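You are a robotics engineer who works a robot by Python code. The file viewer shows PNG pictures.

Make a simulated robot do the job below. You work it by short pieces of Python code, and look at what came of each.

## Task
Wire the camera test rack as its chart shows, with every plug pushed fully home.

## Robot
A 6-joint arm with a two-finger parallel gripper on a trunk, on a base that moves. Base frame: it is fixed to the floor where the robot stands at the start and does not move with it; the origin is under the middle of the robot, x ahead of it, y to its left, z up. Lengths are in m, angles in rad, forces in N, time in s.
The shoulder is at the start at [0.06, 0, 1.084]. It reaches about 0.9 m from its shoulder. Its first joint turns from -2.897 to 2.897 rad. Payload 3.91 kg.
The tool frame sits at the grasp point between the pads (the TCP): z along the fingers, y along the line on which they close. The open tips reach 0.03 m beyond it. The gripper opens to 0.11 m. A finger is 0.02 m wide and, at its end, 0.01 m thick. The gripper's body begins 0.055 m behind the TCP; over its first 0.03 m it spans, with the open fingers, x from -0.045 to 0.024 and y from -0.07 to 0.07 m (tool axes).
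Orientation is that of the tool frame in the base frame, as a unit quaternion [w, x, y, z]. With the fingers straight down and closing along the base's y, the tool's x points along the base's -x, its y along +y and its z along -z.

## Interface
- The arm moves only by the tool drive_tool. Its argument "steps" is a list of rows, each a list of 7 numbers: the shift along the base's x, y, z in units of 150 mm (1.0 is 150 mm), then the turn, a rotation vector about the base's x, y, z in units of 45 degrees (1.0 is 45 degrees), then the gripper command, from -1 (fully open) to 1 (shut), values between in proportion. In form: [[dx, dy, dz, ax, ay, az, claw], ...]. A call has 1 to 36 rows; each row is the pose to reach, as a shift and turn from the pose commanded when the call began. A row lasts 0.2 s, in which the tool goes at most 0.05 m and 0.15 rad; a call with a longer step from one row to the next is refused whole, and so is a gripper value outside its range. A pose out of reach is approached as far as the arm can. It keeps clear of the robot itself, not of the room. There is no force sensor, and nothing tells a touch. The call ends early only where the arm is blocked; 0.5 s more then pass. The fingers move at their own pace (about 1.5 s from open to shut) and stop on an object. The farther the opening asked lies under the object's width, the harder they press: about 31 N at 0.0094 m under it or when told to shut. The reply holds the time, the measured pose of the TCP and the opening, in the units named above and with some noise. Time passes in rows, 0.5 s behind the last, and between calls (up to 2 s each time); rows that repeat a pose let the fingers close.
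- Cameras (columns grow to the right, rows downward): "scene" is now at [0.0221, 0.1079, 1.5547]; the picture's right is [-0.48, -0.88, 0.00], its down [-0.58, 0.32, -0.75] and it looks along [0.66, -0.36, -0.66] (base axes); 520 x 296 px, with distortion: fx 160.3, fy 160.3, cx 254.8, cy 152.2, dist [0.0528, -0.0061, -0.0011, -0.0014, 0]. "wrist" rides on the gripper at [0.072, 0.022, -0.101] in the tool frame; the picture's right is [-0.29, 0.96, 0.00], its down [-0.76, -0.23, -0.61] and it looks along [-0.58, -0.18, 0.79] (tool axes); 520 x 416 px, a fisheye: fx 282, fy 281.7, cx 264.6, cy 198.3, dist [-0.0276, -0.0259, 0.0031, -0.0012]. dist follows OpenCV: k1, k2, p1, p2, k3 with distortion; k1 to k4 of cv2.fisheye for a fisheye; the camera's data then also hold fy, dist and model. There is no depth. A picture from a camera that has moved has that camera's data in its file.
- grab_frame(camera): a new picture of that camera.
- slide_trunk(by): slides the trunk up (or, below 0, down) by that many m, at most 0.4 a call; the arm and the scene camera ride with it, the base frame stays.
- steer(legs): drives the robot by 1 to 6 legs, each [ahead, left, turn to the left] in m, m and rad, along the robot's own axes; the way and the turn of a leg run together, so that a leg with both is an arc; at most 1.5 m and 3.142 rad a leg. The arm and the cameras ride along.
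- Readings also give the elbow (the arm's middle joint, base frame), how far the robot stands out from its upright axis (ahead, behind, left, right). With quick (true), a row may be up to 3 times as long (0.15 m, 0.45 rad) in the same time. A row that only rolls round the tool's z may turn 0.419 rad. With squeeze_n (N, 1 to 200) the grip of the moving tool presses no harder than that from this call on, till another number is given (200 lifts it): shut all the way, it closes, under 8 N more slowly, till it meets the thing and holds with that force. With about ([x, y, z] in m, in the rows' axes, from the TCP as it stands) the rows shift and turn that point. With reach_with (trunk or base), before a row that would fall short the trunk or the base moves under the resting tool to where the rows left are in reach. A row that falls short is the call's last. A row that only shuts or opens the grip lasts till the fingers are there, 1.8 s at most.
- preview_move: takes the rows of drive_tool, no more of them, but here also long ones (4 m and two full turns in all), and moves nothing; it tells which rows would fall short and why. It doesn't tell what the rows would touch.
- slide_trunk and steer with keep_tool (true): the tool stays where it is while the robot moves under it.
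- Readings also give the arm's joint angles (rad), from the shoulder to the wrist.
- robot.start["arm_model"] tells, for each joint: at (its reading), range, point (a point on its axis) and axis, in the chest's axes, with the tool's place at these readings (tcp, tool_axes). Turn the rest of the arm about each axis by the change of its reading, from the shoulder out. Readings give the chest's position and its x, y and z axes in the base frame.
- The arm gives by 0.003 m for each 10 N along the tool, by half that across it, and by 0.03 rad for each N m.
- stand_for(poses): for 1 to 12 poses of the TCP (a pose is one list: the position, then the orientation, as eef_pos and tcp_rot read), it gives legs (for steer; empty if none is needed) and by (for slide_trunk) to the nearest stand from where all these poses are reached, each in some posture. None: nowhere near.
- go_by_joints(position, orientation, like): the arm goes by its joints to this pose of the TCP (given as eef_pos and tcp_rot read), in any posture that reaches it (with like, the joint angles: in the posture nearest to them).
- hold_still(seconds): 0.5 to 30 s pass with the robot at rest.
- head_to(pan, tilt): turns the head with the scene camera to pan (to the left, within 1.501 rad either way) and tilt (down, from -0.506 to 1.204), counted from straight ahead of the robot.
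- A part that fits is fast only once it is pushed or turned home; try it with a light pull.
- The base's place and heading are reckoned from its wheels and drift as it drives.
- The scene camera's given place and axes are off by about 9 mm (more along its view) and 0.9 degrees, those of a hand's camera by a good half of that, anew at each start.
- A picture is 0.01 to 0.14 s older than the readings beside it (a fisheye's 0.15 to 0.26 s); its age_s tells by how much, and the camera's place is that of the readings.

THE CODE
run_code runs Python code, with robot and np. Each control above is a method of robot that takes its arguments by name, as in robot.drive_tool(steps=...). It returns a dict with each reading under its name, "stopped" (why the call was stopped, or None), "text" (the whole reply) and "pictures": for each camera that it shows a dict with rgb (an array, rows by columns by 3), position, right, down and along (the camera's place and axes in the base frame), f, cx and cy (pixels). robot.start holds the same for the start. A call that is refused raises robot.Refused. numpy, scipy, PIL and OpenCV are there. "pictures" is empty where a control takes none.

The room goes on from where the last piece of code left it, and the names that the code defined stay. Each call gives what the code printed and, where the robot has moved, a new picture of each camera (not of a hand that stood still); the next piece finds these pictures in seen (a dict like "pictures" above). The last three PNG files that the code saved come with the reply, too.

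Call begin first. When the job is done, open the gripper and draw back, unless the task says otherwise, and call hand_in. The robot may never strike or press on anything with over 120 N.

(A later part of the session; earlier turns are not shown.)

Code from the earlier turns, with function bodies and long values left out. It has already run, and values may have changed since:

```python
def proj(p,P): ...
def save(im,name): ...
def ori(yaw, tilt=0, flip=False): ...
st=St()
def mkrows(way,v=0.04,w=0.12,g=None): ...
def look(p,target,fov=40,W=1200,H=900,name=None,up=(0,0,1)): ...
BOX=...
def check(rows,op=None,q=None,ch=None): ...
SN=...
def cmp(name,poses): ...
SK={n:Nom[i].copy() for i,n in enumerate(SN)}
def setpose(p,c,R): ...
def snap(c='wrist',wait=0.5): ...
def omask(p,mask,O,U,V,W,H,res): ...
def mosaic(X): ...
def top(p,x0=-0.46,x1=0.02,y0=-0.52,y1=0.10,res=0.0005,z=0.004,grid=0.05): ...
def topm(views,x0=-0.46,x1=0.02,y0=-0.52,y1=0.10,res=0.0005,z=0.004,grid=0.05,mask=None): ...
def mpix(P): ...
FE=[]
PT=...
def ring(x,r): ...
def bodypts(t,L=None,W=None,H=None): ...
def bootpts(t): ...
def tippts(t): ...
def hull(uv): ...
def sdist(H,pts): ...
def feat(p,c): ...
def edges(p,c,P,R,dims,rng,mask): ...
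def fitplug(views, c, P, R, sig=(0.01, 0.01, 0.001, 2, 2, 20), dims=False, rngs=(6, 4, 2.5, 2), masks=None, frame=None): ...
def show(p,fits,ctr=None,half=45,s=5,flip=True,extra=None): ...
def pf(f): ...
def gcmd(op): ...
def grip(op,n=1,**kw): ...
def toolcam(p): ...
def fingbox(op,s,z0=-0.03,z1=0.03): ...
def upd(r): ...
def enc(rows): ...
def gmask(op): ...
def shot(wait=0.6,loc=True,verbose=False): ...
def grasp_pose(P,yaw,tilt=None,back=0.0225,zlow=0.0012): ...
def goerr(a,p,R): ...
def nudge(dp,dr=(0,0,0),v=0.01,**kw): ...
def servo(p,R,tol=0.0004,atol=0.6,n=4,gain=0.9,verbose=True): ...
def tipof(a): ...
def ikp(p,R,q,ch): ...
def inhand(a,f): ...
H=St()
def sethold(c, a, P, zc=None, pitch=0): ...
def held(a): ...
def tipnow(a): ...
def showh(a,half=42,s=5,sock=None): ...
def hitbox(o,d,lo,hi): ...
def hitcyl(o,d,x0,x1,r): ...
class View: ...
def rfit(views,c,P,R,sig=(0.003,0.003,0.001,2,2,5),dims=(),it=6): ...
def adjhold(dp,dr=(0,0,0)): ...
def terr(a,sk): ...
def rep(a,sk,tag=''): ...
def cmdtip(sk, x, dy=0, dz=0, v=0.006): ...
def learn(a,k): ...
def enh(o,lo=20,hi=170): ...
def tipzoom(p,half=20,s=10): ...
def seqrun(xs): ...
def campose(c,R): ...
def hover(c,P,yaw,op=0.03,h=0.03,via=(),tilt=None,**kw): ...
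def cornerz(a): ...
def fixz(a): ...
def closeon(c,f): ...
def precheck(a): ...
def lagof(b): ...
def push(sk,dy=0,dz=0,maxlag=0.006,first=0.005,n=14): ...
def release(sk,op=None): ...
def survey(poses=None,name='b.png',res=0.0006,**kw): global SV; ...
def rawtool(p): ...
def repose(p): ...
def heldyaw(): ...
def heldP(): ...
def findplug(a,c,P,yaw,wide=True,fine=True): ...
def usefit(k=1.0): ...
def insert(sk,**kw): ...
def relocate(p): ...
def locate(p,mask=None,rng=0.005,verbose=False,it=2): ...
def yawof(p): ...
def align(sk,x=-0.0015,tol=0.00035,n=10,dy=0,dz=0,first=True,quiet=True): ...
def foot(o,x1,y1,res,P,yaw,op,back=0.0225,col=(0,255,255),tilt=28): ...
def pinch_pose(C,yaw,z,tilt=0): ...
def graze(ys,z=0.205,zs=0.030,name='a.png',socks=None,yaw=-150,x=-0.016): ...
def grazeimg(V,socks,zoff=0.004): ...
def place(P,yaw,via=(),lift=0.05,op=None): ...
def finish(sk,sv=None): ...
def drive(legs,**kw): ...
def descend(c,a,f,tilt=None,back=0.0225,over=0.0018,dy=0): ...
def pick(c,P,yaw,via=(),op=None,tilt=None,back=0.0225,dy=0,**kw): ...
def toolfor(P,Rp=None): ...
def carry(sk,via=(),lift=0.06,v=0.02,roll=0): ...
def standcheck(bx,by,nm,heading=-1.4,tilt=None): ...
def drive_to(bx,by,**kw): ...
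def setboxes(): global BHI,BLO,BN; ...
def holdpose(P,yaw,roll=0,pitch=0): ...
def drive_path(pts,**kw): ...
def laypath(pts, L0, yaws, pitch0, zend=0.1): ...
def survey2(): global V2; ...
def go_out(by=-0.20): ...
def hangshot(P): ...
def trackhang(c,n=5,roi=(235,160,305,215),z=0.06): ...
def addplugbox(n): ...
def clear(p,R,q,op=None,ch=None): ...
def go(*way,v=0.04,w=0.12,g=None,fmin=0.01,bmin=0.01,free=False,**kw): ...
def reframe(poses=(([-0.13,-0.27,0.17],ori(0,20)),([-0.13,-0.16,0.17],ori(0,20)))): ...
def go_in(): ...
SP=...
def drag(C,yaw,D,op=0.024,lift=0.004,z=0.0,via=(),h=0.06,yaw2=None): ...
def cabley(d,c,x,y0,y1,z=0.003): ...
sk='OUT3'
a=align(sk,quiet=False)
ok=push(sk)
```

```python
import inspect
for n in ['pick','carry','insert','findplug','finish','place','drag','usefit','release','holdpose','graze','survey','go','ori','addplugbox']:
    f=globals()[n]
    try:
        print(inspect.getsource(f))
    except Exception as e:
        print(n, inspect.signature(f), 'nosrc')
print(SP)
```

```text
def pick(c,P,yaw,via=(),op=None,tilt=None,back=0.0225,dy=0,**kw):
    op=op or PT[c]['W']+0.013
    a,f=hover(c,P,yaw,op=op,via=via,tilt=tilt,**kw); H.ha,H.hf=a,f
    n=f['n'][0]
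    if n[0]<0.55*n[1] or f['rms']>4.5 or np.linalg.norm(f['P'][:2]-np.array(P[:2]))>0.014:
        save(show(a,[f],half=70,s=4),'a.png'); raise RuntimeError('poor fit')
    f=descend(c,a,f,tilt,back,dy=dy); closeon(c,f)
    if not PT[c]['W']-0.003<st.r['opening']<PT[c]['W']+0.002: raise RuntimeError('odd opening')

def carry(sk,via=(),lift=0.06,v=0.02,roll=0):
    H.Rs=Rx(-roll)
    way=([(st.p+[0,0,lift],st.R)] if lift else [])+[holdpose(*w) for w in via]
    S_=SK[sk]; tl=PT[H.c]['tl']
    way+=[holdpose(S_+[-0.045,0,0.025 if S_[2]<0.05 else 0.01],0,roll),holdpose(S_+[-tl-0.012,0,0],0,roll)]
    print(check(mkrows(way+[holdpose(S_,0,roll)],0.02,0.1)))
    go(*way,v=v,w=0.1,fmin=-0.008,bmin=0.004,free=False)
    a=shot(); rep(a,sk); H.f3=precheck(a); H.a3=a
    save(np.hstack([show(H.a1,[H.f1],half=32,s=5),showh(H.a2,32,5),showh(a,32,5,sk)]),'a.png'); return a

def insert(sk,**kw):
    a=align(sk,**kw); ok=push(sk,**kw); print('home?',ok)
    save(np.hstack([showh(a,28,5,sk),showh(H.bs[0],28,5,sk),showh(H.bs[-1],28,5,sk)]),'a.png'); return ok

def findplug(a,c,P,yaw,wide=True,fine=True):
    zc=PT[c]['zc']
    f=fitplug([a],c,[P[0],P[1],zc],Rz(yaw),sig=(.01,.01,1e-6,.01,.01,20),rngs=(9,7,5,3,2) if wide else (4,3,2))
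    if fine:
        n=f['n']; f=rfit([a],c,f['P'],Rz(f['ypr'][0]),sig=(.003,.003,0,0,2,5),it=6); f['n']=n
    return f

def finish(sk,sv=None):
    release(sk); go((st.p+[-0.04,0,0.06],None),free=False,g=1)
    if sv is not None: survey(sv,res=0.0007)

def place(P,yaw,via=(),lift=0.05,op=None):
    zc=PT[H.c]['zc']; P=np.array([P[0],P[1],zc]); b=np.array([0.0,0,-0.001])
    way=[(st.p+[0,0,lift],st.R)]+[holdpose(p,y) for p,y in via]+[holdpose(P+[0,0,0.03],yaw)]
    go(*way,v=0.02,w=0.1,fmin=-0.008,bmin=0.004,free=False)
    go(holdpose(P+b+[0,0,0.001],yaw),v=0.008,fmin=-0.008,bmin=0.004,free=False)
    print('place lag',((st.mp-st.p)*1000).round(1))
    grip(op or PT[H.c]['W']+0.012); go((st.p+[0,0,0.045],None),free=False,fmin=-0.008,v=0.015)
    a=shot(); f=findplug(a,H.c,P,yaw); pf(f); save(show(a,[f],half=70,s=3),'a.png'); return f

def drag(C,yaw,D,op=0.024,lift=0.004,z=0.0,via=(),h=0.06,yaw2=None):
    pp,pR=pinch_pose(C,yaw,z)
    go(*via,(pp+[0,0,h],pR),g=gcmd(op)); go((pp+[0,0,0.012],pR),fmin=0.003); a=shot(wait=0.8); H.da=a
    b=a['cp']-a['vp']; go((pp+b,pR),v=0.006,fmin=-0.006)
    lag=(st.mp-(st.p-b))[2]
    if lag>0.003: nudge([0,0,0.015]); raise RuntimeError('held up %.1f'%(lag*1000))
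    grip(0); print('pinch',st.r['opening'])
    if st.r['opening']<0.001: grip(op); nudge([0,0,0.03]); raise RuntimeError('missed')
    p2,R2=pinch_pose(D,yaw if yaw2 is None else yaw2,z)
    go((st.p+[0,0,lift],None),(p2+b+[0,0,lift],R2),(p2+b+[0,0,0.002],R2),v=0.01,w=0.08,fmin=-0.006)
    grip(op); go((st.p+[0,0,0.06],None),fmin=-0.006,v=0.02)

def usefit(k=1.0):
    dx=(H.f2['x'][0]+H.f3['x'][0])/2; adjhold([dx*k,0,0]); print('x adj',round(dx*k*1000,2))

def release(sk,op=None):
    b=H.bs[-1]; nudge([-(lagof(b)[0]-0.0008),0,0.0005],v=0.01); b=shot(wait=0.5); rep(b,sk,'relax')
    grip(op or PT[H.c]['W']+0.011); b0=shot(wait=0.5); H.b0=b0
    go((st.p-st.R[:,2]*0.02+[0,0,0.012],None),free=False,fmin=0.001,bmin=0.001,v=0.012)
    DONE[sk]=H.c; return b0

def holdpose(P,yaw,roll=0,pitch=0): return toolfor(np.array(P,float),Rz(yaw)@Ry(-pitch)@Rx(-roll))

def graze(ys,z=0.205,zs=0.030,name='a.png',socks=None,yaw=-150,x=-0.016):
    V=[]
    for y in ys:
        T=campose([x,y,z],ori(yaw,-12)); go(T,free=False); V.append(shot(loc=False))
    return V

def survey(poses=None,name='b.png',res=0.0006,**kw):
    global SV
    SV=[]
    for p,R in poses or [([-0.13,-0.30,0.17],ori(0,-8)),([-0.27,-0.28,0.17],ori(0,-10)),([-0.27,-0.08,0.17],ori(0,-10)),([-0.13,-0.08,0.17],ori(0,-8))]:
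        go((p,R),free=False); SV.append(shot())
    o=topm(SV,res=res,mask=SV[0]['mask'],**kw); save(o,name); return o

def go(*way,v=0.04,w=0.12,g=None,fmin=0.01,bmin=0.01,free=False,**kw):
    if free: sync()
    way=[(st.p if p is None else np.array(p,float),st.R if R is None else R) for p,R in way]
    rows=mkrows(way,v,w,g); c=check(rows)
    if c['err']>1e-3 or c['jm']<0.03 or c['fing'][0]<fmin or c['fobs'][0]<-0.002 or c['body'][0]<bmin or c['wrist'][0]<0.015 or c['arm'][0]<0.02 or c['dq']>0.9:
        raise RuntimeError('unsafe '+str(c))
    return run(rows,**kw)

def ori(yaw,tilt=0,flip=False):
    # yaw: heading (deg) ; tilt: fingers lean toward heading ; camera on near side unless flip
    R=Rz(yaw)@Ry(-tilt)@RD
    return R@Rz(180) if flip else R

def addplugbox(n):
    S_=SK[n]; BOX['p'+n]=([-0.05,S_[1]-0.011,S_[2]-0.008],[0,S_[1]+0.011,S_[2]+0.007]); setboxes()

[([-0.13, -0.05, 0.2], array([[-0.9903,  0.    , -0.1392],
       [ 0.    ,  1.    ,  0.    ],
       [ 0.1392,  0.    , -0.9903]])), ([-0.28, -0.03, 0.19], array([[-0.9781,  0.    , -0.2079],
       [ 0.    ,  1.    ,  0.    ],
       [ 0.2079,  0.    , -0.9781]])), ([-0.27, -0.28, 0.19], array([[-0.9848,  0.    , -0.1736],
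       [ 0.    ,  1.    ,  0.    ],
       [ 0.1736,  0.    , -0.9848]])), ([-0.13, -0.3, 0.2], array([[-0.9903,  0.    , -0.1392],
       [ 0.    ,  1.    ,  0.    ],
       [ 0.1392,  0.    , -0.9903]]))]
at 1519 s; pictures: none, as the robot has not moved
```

```python
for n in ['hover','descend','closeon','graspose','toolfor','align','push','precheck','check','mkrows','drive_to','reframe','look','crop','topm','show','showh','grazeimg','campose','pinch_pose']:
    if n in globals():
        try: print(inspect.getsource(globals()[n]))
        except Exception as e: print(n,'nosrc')
print(PT); print(SK); print(BOX)
for a in SV[1:3]:
    f=findplug(a,'y',[-0.395,-0.150],-62); pf(f)
save(np.hstack([show(a,[findplug(a,'y',[-0.395,-0.150],-62)],half=50,s=4) for a in SV[1:3]]),'a.png')
```

```text
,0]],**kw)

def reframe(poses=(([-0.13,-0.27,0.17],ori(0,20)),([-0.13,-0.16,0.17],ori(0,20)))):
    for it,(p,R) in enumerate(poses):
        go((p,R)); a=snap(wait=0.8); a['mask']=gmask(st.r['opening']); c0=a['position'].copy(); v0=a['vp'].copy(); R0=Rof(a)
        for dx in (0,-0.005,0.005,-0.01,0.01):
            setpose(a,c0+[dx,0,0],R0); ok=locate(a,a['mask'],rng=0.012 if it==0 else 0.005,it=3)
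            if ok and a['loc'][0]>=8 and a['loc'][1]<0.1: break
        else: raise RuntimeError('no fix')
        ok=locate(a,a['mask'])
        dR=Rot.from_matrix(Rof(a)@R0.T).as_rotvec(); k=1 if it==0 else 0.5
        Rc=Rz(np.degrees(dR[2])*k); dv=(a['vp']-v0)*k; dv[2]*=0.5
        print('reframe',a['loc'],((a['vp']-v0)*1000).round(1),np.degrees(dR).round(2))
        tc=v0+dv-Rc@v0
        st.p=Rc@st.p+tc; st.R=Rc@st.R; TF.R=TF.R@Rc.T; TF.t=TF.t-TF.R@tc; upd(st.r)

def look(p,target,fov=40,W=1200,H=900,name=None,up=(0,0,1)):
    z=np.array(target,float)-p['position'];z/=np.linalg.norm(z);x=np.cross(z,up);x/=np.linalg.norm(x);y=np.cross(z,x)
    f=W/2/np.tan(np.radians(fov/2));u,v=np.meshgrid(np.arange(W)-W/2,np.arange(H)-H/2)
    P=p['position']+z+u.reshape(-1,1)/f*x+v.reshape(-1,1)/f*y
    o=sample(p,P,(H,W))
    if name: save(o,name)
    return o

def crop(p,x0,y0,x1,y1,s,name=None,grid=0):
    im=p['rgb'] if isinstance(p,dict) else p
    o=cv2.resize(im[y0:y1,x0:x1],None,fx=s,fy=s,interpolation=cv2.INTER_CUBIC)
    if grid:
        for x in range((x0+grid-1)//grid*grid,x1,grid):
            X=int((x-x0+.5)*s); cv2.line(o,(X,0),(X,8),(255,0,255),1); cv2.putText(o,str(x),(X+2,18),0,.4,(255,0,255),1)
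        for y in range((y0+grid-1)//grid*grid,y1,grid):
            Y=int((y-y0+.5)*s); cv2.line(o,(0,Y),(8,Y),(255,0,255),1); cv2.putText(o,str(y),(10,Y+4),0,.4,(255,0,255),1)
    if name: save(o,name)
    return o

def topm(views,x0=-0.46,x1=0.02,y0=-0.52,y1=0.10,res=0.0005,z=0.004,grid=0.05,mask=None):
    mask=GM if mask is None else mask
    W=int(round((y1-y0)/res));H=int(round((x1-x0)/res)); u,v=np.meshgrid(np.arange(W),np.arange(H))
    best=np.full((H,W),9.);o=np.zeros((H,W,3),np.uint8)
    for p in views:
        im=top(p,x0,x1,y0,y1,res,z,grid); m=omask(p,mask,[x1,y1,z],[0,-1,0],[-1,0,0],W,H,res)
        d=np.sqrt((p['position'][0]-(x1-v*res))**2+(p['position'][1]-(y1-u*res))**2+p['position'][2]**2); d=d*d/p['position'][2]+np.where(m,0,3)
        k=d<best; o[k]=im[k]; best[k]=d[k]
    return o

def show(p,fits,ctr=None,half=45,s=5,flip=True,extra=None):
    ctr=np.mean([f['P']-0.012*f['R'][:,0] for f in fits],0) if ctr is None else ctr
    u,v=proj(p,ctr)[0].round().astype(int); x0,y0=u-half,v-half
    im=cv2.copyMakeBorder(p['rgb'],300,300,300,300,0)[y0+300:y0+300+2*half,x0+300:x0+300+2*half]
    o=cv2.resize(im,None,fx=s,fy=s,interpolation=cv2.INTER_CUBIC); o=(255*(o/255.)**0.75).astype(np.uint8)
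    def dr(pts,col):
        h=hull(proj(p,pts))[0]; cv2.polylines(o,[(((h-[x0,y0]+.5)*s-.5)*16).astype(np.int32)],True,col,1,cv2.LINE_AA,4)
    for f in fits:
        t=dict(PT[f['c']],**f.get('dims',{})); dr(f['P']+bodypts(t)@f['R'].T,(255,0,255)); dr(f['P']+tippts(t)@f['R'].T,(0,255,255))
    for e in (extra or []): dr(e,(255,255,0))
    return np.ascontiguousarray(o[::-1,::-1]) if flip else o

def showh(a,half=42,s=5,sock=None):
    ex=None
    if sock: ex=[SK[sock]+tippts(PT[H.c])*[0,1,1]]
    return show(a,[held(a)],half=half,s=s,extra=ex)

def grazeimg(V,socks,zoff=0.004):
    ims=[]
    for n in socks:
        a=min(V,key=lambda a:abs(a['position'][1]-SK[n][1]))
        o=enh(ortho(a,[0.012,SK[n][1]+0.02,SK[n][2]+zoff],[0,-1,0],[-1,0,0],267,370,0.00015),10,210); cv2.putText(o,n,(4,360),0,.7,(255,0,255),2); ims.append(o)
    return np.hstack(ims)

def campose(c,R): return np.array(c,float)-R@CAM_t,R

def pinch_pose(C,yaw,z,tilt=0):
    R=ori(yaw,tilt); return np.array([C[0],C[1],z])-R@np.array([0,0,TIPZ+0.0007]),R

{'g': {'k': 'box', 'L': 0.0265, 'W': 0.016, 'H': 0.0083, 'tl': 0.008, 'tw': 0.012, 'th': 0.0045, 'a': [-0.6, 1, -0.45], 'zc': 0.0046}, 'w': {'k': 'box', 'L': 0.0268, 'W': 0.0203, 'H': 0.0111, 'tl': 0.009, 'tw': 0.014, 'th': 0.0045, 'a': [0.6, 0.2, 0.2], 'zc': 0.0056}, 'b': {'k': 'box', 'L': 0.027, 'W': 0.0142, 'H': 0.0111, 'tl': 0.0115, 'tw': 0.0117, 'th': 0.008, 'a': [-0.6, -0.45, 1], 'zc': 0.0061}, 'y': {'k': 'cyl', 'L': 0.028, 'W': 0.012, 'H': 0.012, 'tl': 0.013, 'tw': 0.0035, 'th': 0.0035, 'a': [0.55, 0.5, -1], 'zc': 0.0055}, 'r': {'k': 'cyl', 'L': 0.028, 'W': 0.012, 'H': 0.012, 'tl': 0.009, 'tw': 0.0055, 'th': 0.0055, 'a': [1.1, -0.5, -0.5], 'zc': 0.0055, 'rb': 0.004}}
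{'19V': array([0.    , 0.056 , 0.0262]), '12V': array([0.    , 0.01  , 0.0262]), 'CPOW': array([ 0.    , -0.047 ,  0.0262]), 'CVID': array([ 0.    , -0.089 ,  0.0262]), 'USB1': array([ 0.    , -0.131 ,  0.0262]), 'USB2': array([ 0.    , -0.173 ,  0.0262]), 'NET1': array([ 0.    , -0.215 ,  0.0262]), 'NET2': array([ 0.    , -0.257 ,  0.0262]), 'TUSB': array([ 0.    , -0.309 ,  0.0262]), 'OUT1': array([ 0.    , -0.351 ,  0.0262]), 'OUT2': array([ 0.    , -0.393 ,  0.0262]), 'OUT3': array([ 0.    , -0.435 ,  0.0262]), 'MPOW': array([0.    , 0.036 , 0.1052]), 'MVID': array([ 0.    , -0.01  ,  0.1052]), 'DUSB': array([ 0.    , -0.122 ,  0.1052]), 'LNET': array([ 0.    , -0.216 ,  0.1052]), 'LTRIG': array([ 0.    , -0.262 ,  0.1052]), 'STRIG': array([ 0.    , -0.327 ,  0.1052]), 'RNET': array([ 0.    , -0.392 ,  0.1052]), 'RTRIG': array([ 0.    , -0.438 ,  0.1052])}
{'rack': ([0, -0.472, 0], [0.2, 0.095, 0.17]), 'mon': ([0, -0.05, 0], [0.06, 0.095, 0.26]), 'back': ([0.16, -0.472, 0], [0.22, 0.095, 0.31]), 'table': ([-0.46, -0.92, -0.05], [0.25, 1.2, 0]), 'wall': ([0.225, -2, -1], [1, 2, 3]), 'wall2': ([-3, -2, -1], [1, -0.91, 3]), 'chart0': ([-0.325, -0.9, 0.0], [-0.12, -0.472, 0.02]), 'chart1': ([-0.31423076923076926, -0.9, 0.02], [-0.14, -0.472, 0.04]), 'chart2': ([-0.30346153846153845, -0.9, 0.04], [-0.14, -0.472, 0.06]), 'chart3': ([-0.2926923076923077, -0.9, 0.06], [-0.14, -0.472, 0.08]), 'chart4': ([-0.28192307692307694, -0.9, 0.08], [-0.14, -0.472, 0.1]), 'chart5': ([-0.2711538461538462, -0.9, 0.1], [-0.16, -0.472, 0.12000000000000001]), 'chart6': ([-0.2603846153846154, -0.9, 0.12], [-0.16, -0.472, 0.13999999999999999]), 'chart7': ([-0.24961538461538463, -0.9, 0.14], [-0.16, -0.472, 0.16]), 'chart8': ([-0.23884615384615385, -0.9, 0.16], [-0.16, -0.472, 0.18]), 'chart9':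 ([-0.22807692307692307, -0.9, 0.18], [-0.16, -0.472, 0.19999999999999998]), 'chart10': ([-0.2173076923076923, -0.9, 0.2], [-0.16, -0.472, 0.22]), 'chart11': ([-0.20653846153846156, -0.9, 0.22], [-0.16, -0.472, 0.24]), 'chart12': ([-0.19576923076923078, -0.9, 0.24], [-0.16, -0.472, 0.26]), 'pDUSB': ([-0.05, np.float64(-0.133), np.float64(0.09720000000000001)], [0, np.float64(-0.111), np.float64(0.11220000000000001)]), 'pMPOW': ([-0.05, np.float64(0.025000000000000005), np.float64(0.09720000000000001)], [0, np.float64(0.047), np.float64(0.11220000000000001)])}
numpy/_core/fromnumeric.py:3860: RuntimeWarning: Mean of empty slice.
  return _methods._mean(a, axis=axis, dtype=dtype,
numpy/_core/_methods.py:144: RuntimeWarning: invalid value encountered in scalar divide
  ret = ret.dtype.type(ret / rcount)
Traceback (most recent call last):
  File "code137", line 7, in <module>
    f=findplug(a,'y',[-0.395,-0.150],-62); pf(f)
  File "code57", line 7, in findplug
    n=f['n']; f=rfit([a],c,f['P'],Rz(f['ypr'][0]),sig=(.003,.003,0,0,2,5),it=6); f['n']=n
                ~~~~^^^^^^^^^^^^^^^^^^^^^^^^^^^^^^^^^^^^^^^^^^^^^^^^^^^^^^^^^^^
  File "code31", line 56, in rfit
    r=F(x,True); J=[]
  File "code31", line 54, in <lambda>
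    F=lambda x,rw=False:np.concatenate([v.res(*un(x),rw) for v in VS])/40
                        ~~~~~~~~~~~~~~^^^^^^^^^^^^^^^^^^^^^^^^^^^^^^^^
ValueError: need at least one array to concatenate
at 1519 s; pictures: none, as the robot has not moved
```

```python
print([a['position'].round(3) for a in SV])
print([proj(a,np.array([[-0.395,-0.15,0.005]])) for a in SV])
a=SV[1]
save(look(a,[-0.39,-0.14,0.005],fov=30,W=700,H=600,up=(1,0,0)),'a.png')
save(look(SV[2],[-0.39,-0.14,0.005],fov=30,W=700,H=600,up=(1,0,0)),'b.png')
```

```text
[array([-0.183, -0.277,  0.308]), array([-0.319, -0.256,  0.3  ]), array([-0.325, -0.009,  0.302]), array([-0.183, -0.026,  0.309])]
[array([[ 327.8319, -103.9987]]), array([[356.2815, -19.5324]]), array([[140.574 ,  56.6085]]), array([[126.8476, -49.778 ]])]
at 1519 s; pictures: a.png, b.png
```

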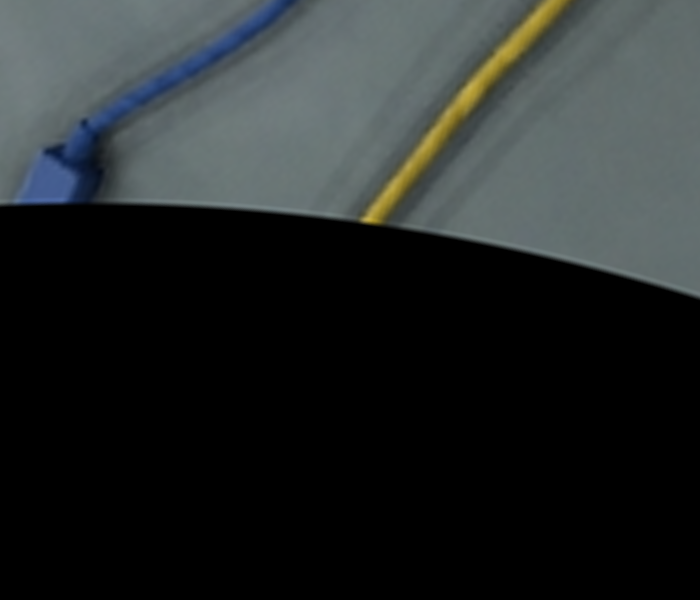

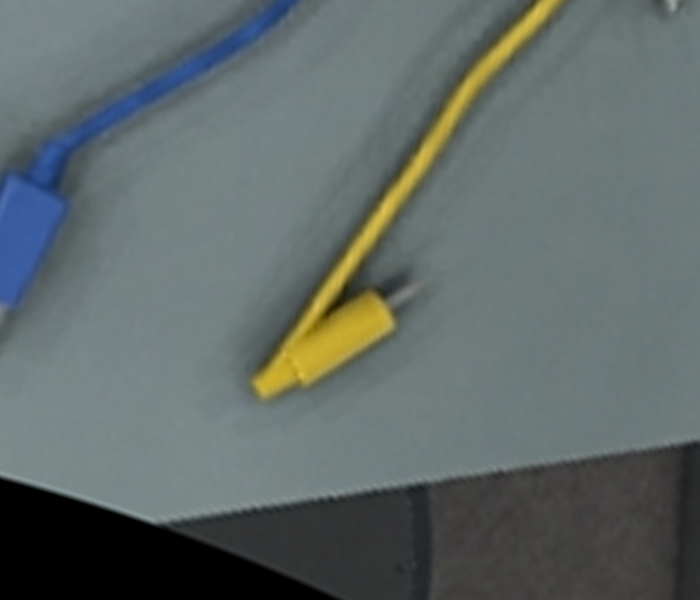

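```python
save(top(SV[2],-0.44,-0.28,-0.22,-0.03,0.00025,0.003,0.02),'b.png')
a=SV[2]
im=top(a,-0.44,-0.28,-0.22,-0.03,0.00025,0.003,0).astype(float)
m=(im[...,0]*.55+im[...,1]*.5-im[...,2])>60
for X in (-0.37,-0.36,-0.35,-0.34):
    v=int((-0.28-X)/0.00025); u=np.where(m[v])[0]; print(X,-0.03-u.mean()*0.00025,len(u))
```

```text
-0.37 -0.149375 26
-0.36 -0.15762500000000002 26
-0.35 -0.16525 25
-0.34 -0.17225000000000001 25
at 1519 s; pictures: b.png
```

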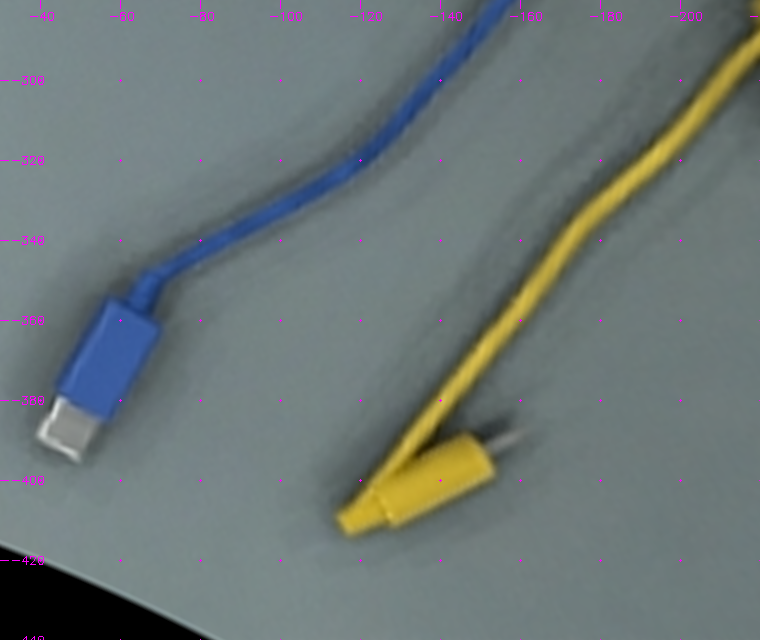

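```python
drag([-0.350,-0.163],-37,[-0.297,-0.105],op=0.024,lift=0.012,yaw2=10,via=[([-0.28,-0.12,0.15],ori(-20,0))])
go(([-0.33,-0.12,0.13],ori(0,-10)),g=1); a=shot()
save(top(a,-0.44,-0.22,-0.26,-0.02,0.0003,0.003,0.02),'b.png')
```

```text
pinch 0.003
at 1533 s; pictures: scene, wrist, b.png
```

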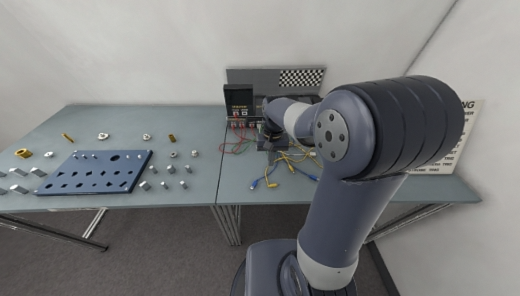

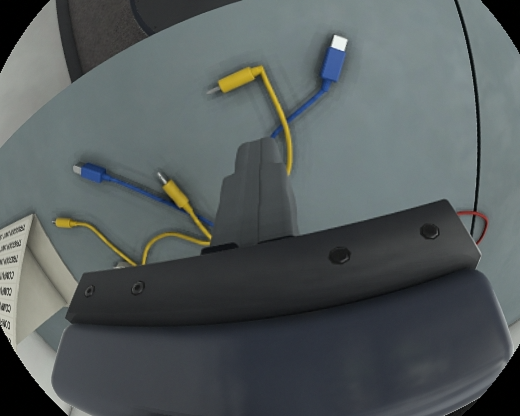

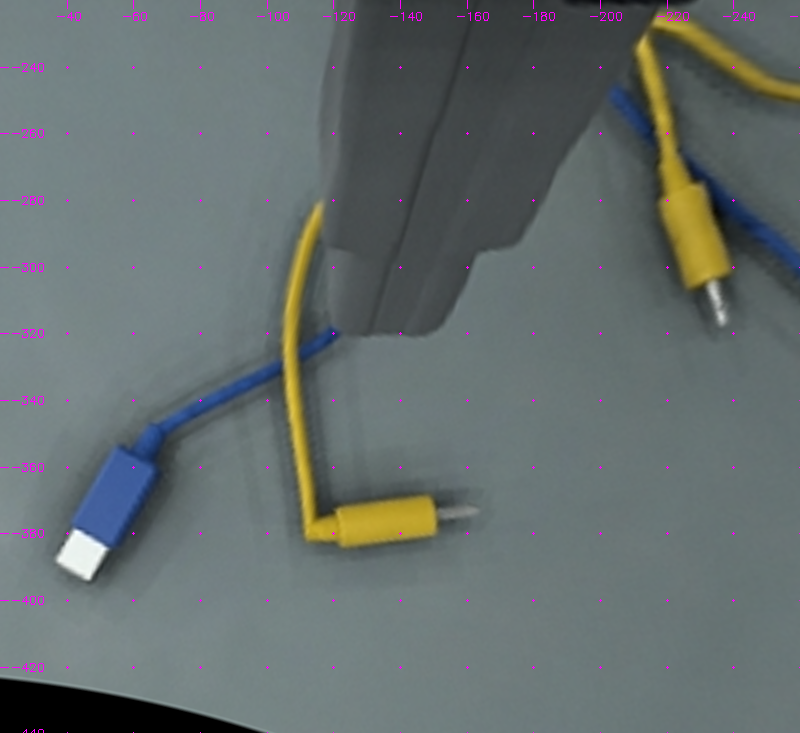

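```python
f=findplug(a,'y',[-0.374,-0.150],-86); pf(f)
pick('y',f['P'],f['ypr'][0],via=[([-0.34,-0.11,0.13],ori(-50,10))])
save(np.hstack([show(H.a1,[H.f1],half=45,s=4),showh(H.a2,45,4)]),'a.png')
```

```text
y P [-374.48 -148.71    5.5 ] ypr [-82.7  -0.4   0. ] dims {} [(81, 95)] 2.73
y P [-372.93 -149.39    5.5 ] ypr [-82.6   0.2   0. ] dims {} [(97, 116)] 3.52
touch dz 0.33 in hand [-11.5   0.7  35.6] dyaw 0.2 [(99, 125)] 3.61
open 0.0108 in-hand fit [ 1.15 -0.08 -0.  ] [ 0.  -0.7 -0.7] 5.0
at 1542 s; pictures: scene, wrist, a.png
```

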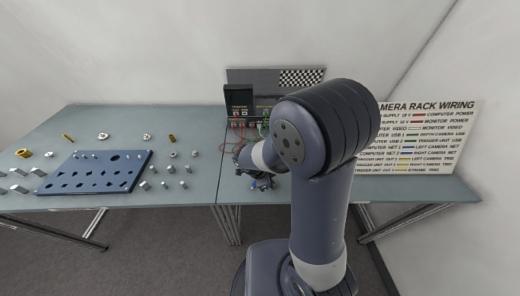

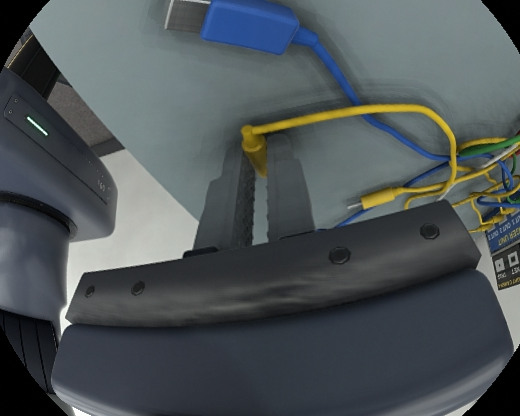

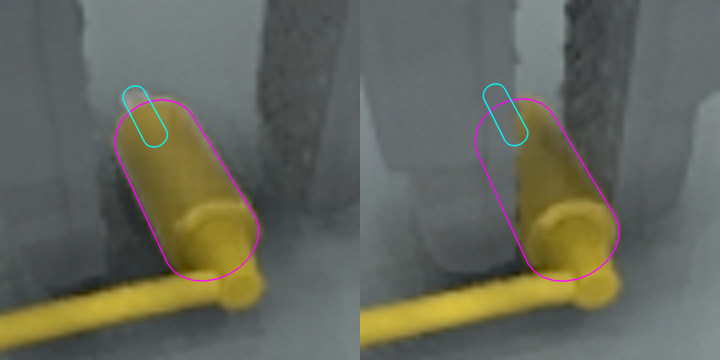

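```python
sk='STRIG'
a=carry(sk,via=[([-0.30,-0.22,0.13],-40),([-0.16,-0.31,0.13],0)],lift=0.08)
```

```text
{'fobs': (0.004, 'rack'), 'fing': (0.004, 'rack'), 'body': (0.0239, 'rack'), 'wrist': (0.0391, 'rack'), 'arm': (0.0944, 'chart12'), 'jm': 0.705, 'err': 0.0, 'dq': 0.19, 'q': array([ 0.2 ,  0.84,  0.  ,  0.92,  0.14,  0.9 , -0.28])}
   tip [-12.55  -0.2   -0.65] ypr [ 0.3 -0.1  0.1] lag [ 0.9  0.2 -0.6] (91, 0.027) 0.0108
in-hand fit now [ 2.22 -0.01 -0.  ] [ 0.  -2.2  0.5] 4.8 open 0.0108
at 1550 s; pictures: scene, wrist, a.png
```

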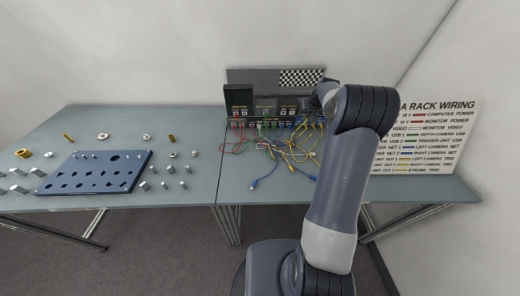

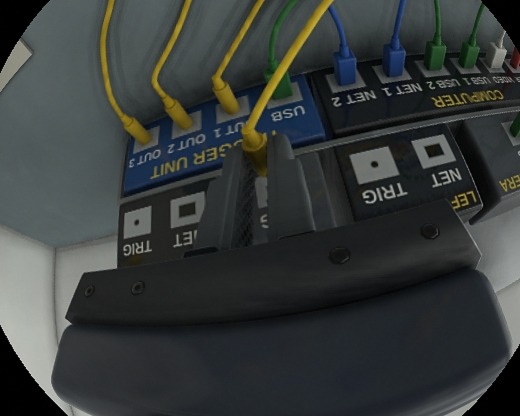

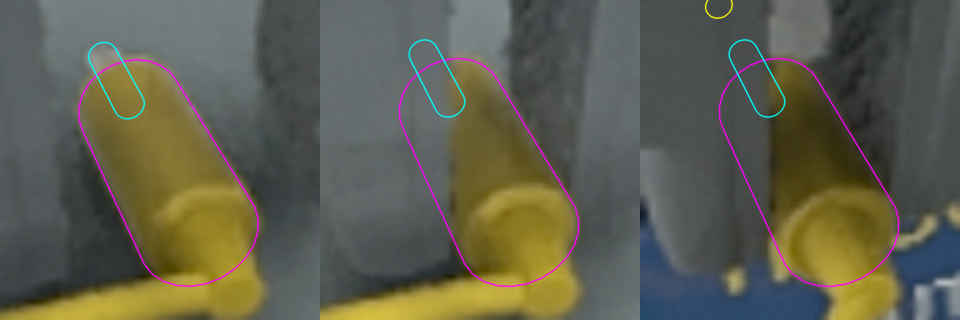

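```python
usefit(0.35); ok=insert(sk)
```

```text
x adj 0.59
  align2 tip [-1.58 -0.2  -0.14] ypr [ 0.1  0.2 -0.2] lag [0.  0.2 0. ] (95, 0.025) 0.0108
  push tip [2.8  0.3  0.22] ypr [ 0.2  0.3 -0.1] lag [ 0.6 -0.2 -0.4] (96, 0.022) 0.0108
  push tip [5.32 0.26 0.23] ypr [ 0.3  0.3 -0.1] lag [ 1.  -0.3 -0.6] (96, 0.023) 0.0108
  push tip [7.28 0.26 0.24] ypr [ 0.3  0.5 -0. ] lag [ 2.  -0.4 -0.9] (93, 0.026) 0.0107
  push tip [8.63 0.21 0.21] ypr [ 0.3  0.6 -0. ] lag [ 3.6 -0.5 -1.1] (92, 0.027) 0.0107
  push tip [11.73  0.2   0.2 ] ypr [ 0.3  0.5 -0. ] lag [ 2.9 -0.6 -1.1] (94, 0.023) 0.0107
  push tip [13.05  0.19  0.14] ypr [0.3 0.7 0. ] lag [ 4.5 -0.7 -1.3] (93, 0.024) 0.0107
  push tip [13.06  0.17  0.11] ypr [0.2 0.9 0. ] lag [ 5.9 -0.8 -1.5] (93, 0.023) 0.0107
  push tip [13.06  0.17  0.1 ] ypr [0.2 0.9 0. ] lag [ 6.  -0.9 -1.6] (93, 0.025) 0.0107
home? True
at 1562 s; pictures: scene, wrist, a.png
```

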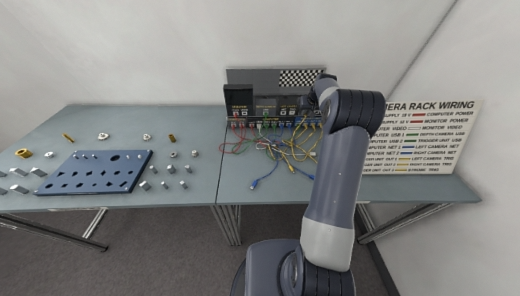

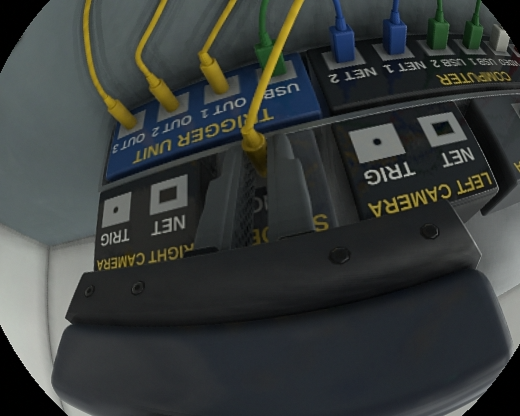

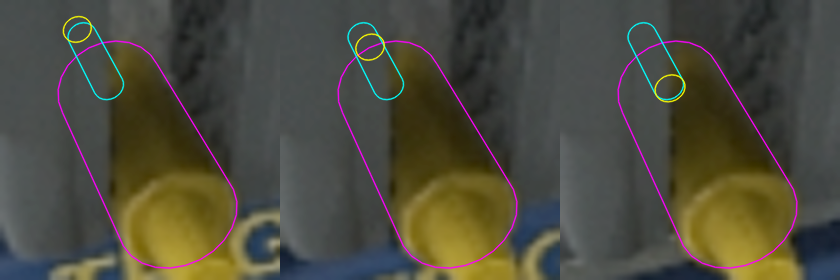

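```python
finish(sk); addplugbox(sk)
survey(SP[::-1],res=0.0007)
```

```text
relax tip [13.06  0.17  0.16] ypr [ 0.2  0.4 -0.1] lag [ 1.  -1.  -0.8] (94, 0.026) 0.0107
at 1574 s; pictures: scene, wrist, b.png
```

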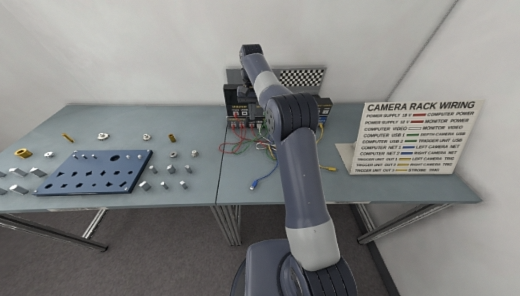

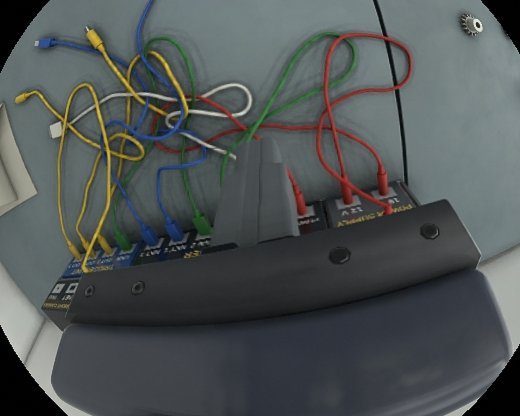

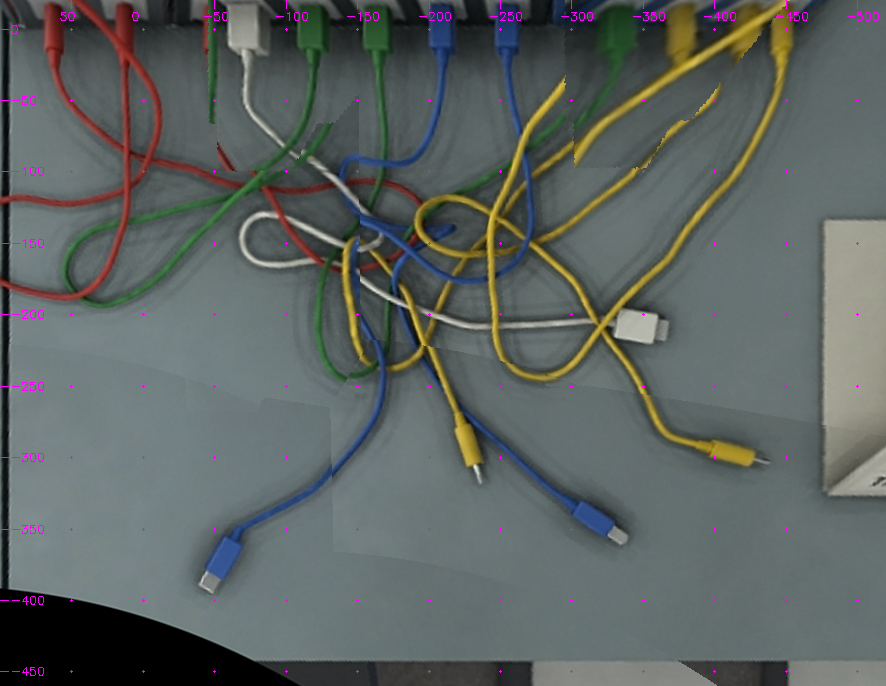

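```python
for s_,ro in (('RNET',0),('RTRIG',0),('RTRIG',12),('LNET',0),('LTRIG',0),('MVID',0)):
    way=[holdpose(SK[s_]+[-0.16,0,0.03],0,ro),holdpose(SK[s_]+[-0.045,0,0.01],0,ro),holdpose(SK[s_],0,ro)]
    print(s_,ro,check(mkrows(way,0.02,0.1)))
f=findplug(SV[2],'b',[-0.382,-0.051],155); pf(f)
save(show(SV[2],[f],half=40,s=5),'a.png')
```

```text
RNET 0 {'fobs': (0.0046, 'rack'), 'fing': (0.0046, 'rack'), 'body': (0.01, 'chart9'), 'wrist': (0.03, 'chart12'), 'arm': (0.0392, 'chart12'), 'jm': 0.264, 'err': 0.0, 'dq': 0.1, 'q': array([ 0.31,  0.89,  0.  ,  0.84,  0.19,  0.95, -0.41])}
RTRIG 0 {'fobs': (0.0046, 'rack'), 'fing': (0.0046, 'rack'), 'body': (-0.0091, 'chart10'), 'wrist': (-0.016, 'chart12'), 'arm': (0.0078, 'chart12'), 'jm': 0.258, 'err': 0.0, 'dq': 0.1, 'q': array([ 0.38,  0.94,  0.  ,  0.74,  0.22,  1.01, -0.48])}
RTRIG 12 {'fobs': (0.0046, 'rack'), 'fing': (0.0046, 'rack'), 'body': (-0.0085, 'chart9'), 'wrist': (0.0077, 'chart11'), 'arm': (0.0341, 'chart12'), 'jm': 0.254, 'err': 0.0, 'dq': 0.09, 'q': array([ 0.31,  0.9 ,  0.  ,  0.84, -0.02,  0.88, -0.38])}
LNET 0 {'fobs': (0.0046, 'rack'), 'fing': (0.0046, 'rack'), 'body': (0.0244, 'rack'), 'wrist': (0.0396, 'rack'), 'arm': (0.1269, 'mon'), 'jm': 0.329, 'err': 0.0, 'dq': 0.17, 'q': array([ 0.01,  0.8 ,  0.  ,  1.  ,  0.02,  0.85, -0.04])}
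LTRIG 0 {'fobs': (0.0046, 'rack'), 'fing': (0.0046, 'rack'), 'body': (0.0244, 'rack'), 'wrist': (0.0396, 'rack'), 'arm': (0.1241, 'mon'), 'jm': 0.296, 'err': 0.0, 'dq': 0.14, 'q': array([ 0.09,  0.8 ,  0.  ,  0.99,  0.07,  0.86, -0.14])}
MVID 0 {'fobs': (0.0046, 'rack'), 'fing': (0.0046, 'rack'), 'body': (0.0139, 'mon'), 'wrist': (0.0248, 'mon'), 'arm': (0.0748, 'mon'), 'jm': 0.351, 'err': 0.0, 'dq': 0.17, 'q': array([-0.35,  0.89,  0.  ,  0.84, -0.19,  0.95,  0.4 ])}
b P [-380.92  -48.83    6.1 ] ypr [149.4   0.3  -0. ] dims {} [(68, 79)] 2.28
at 1574 s; pictures: a.png
```

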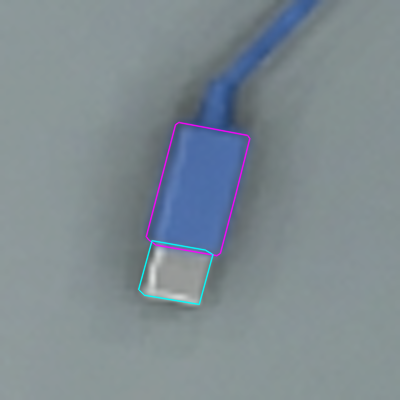

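```python
addplugbox('RNET')
print(st.r['opening'])
for ro in (15,20,25,30,35,40):
    way=[holdpose(SK['RTRIG']+[-0.16,0.08,0.03],0,ro),holdpose(SK['RTRIG']+[-0.045,0,0.01],0,ro),holdpose(SK['RTRIG'],0,ro)]
    c=check(mkrows(way,0.02,0.1)); c.pop('q'); print(ro,c)
BOX.pop('pRNET'); setboxes()
```

```text
0.0
15 {'fobs': (0.0046, 'rack'), 'fing': (0.0046, 'rack'), 'body': (0.0095, 'chart11'), 'wrist': (0.0252, 'chart11'), 'arm': (0.0416, 'chart12'), 'jm': 0.267, 'err': 0.0, 'dq': 0.11}
20 {'fobs': (0.0046, 'rack'), 'fing': (0.0046, 'rack'), 'body': (0.0139, 'rack'), 'wrist': (0.0333, 'chart11'), 'arm': (0.0545, 'chart12'), 'jm': 0.265, 'err': 0.0, 'dq': 0.11}
25 {'fobs': (0.0046, 'rack'), 'fing': (0.0046, 'rack'), 'body': (0.0139, 'rack'), 'wrist': (0.0342, 'rack'), 'arm': (0.0676, 'chart12'), 'jm': 0.262, 'err': 0.0, 'dq': 0.1}
30 {'fobs': (0.0046, 'rack'), 'fing': (0.0046, 'rack'), 'body': (0.0139, 'rack'), 'wrist': (0.0321, 'rack'), 'arm': (0.0808, 'chart12'), 'jm': 0.26, 'err': 0.0, 'dq': 0.1}
35 {'fobs': (0.0046, 'rack'), 'fing': (0.0046, 'rack'), 'body': (0.0134, 'pSTRIG'), 'wrist': (0.0301, 'rack'), 'arm': (0.094, 'chart12'), 'jm': 0.258, 'err': 0.0, 'dq': 0.1}
40 {'fobs': (0.0046, 'rack'), 'fing': (0.0046, 'rack'), 'body': (0.0046, 'pSTRIG'), 'wrist': (0.0281, 'rack'), 'arm': (0.0956, 'rack'), 'jm': 0.256, 'err': 0.0, 'dq': 0.12}
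at 1574 s; pictures: none, as the robot has not moved
```

```python
pick('b',f['P'],f['ypr'][0],via=[([-0.28,-0.06,0.19],ori(50,5)),([-0.34,-0.06,0.15],ori(110,15))])
save(np.hstack([show(H.a1,[H.f1],half=45,s=4),showh(H.a2,45,4)]),'a.png')
```

```text
b P [-378.49  -50.      6.1 ] ypr [149.    0.3  -0. ] dims {} [(117, 135)] 2.64
touch dz 0.46 in hand [-13.5  -1.1  35.9] dyaw -0.6 [(106, 141)] 2.76
open 0.0139 in-hand fit [-0.08 -0.    0.  ] [ 0.   0.6 -0.5] 2.9
at 1586 s; pictures: scene, wrist, a.png
```

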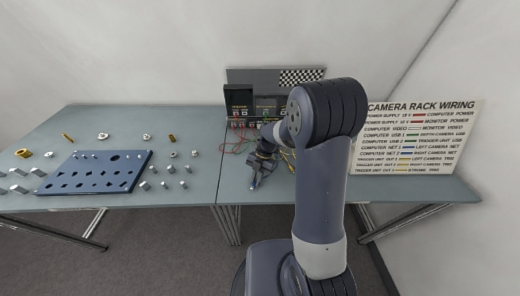

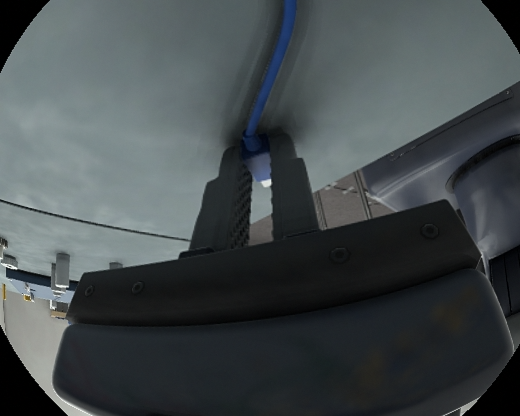

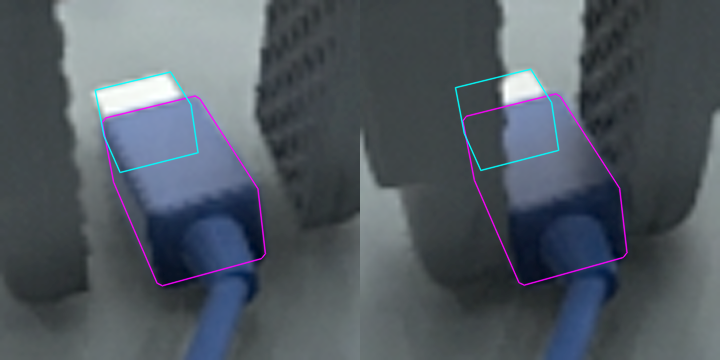

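```python
sk='RNET'
a=carry(sk,via=[([-0.29,-0.11,0.13],90),([-0.22,-0.22,0.14],20),([-0.10,-0.36,0.135],0)],lift=0.07)
```

```text
{'fobs': (0.0059, 'rack'), 'fing': (0.0059, 'rack'), 'body': (0.0212, 'chart10'), 'wrist': (0.0331, 'chart12'), 'arm': (0.0356, 'chart12'), 'jm': 0.442, 'err': 0.0, 'dq': 0.12, 'q': array([ 0.31,  0.89,  0.  ,  0.84,  0.19,  0.95, -0.41])}
   tip [-12.28   0.16  -0.86] ypr [0.3 0.3 0.2] lag [-0.9 -0.4 -0.3] (73, 0.029) 0.0139
in-hand fit now [-0.38 -0.38  0.  ] [ 0.  -2.8  1.2] 3.0 open 0.0139
at 1596 s; pictures: scene, wrist, a.png
```

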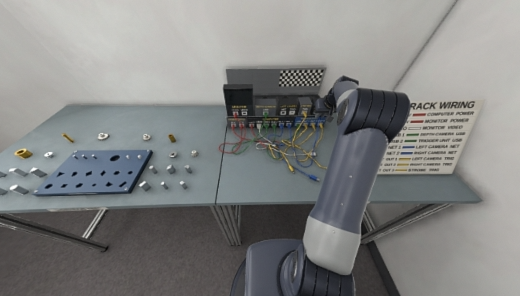

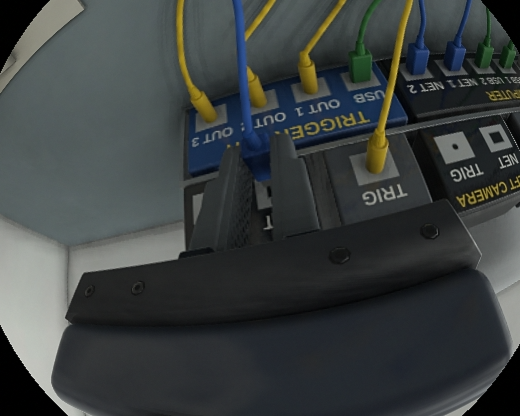

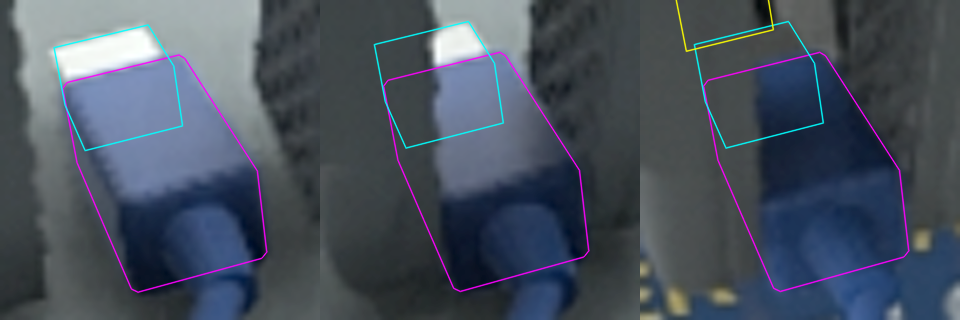

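```python
usefit(1); ok=insert(sk)
```

```text
x adj -0.23
  align8 tip [-1.95  0.01 -0.04] ypr [-0.1 -0.1 -0.1] lag [ 0.5 -0.1  0.1] (68, 0.029) 0.0139
  push tip [2.08 0.01 0.27] ypr [-0.   0.1 -0.1] lag [ 1.4 -0.1 -0.3] (70, 0.027) 0.0139
  push tip [4.63 0.02 0.26] ypr [-0.1  0.2 -0. ] lag [ 1.8 -0.1 -0.5] (68, 0.027) 0.0139
  push tip [5.99 0.01 0.25] ypr [-0.1  0.4 -0. ] lag [ 3.3 -0.1 -0.9] (68, 0.025) 0.0139
  push tip [8.95 0.02 0.26] ypr [-0.1  0.4 -0. ] lag [ 3.  -0.1 -1. ] (68, 0.034) 0.0139
  push tip [10.93  0.01  0.24] ypr [-0.   0.5 -0. ] lag [ 4.  -0.1 -1.2] (68, 0.031) 0.0139
  push tip [10.96  0.01  0.21] ypr [-0.   0.7  0. ] lag [ 5.9 -0.1 -1.4] (67, 0.03) 0.0139
  push tip [10.97  0.01  0.21] ypr [-0.   0.7  0. ] lag [ 6.  -0.1 -1.6] (67, 0.029) 0.0139
home? True
at 1615 s; pictures: scene, wrist, a.png
```

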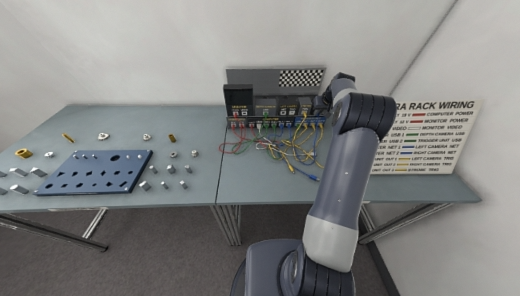

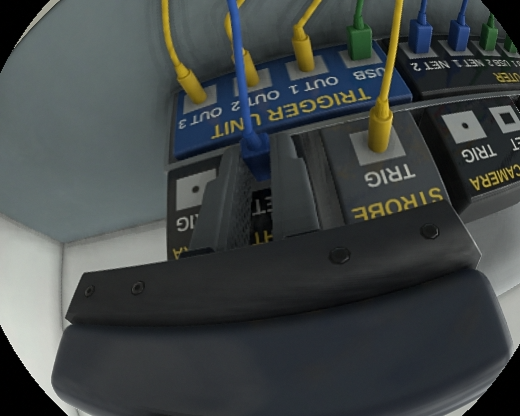

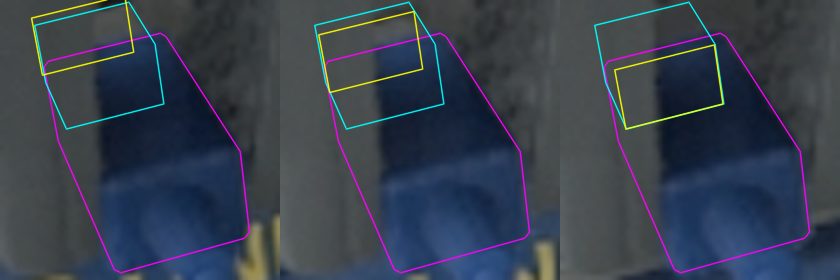

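```python
release(sk); go((st.p+[-0.02,0.03,0.05],None),g=1); addplugbox(sk)
survey(SP[::-1],res=0.0007)
```

```text
relax tip [10.95  0.    0.24] ypr [-0.1  0.2 -0.1] lag [ 1.  -0.1 -0.8] (67, 0.034) 0.0139
at 1627 s; pictures: scene, wrist, b.png
```

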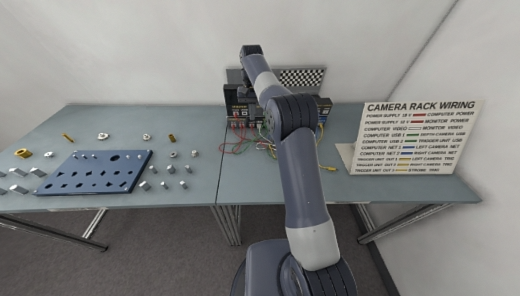

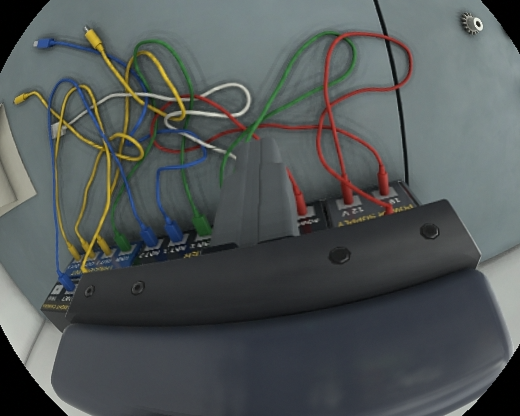

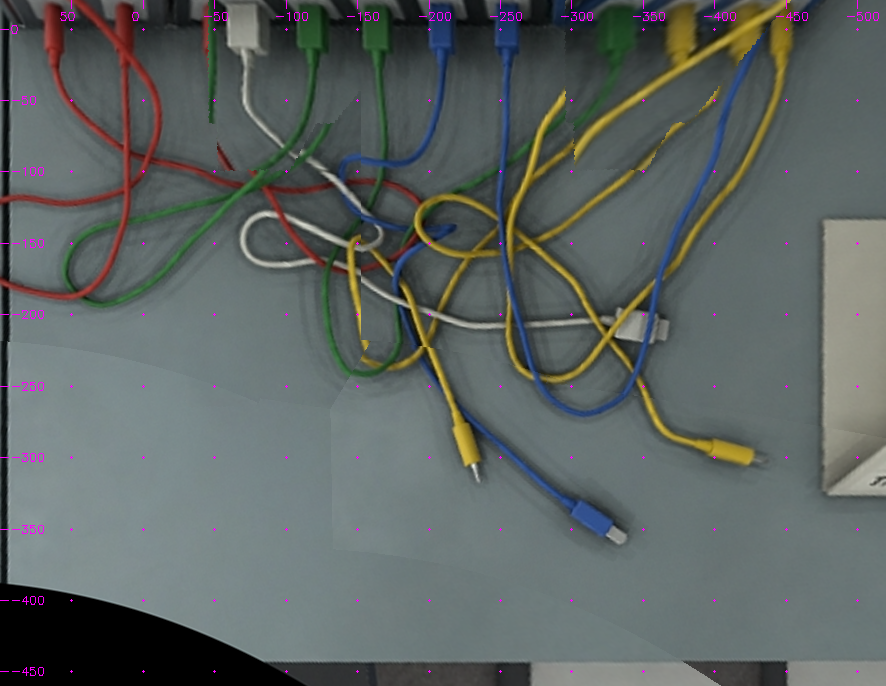

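```python
f=findplug(SV[1],'y',[-0.300,-0.427],-100); pf(f)
save(show(SV[1],[f],half=40,s=5),'b.png')
pick('y',f['P'],f['ypr'][0],via=[([-0.24,-0.22,0.2],ori(-40,5)),([-0.30,-0.33,0.16],ori(-90,20))])
save(np.hstack([show(H.a1,[H.f1],half=45,s=4),showh(H.a2,45,4)]),'a.png')
```

```text
y P [-299.71 -422.88    5.5 ] ypr [-104.6   -0.4    0. ] dims {} [(54, 66)] 2.36
y P [-298.2  -423.28    5.5 ] ypr [-104.6   -1.    -0. ] dims {} [(99, 118)] 2.76
touch dz -1.77 in hand [-14.2  -0.7  37. ] dyaw -0.1 [(101, 122)] 2.87
open 0.0102 in-hand fit [ 1.36 -0.34  0.  ] [ 0.  -0.9 -0.6] 4.0
at 1637 s; pictures: scene, wrist, b.png, a.png
```

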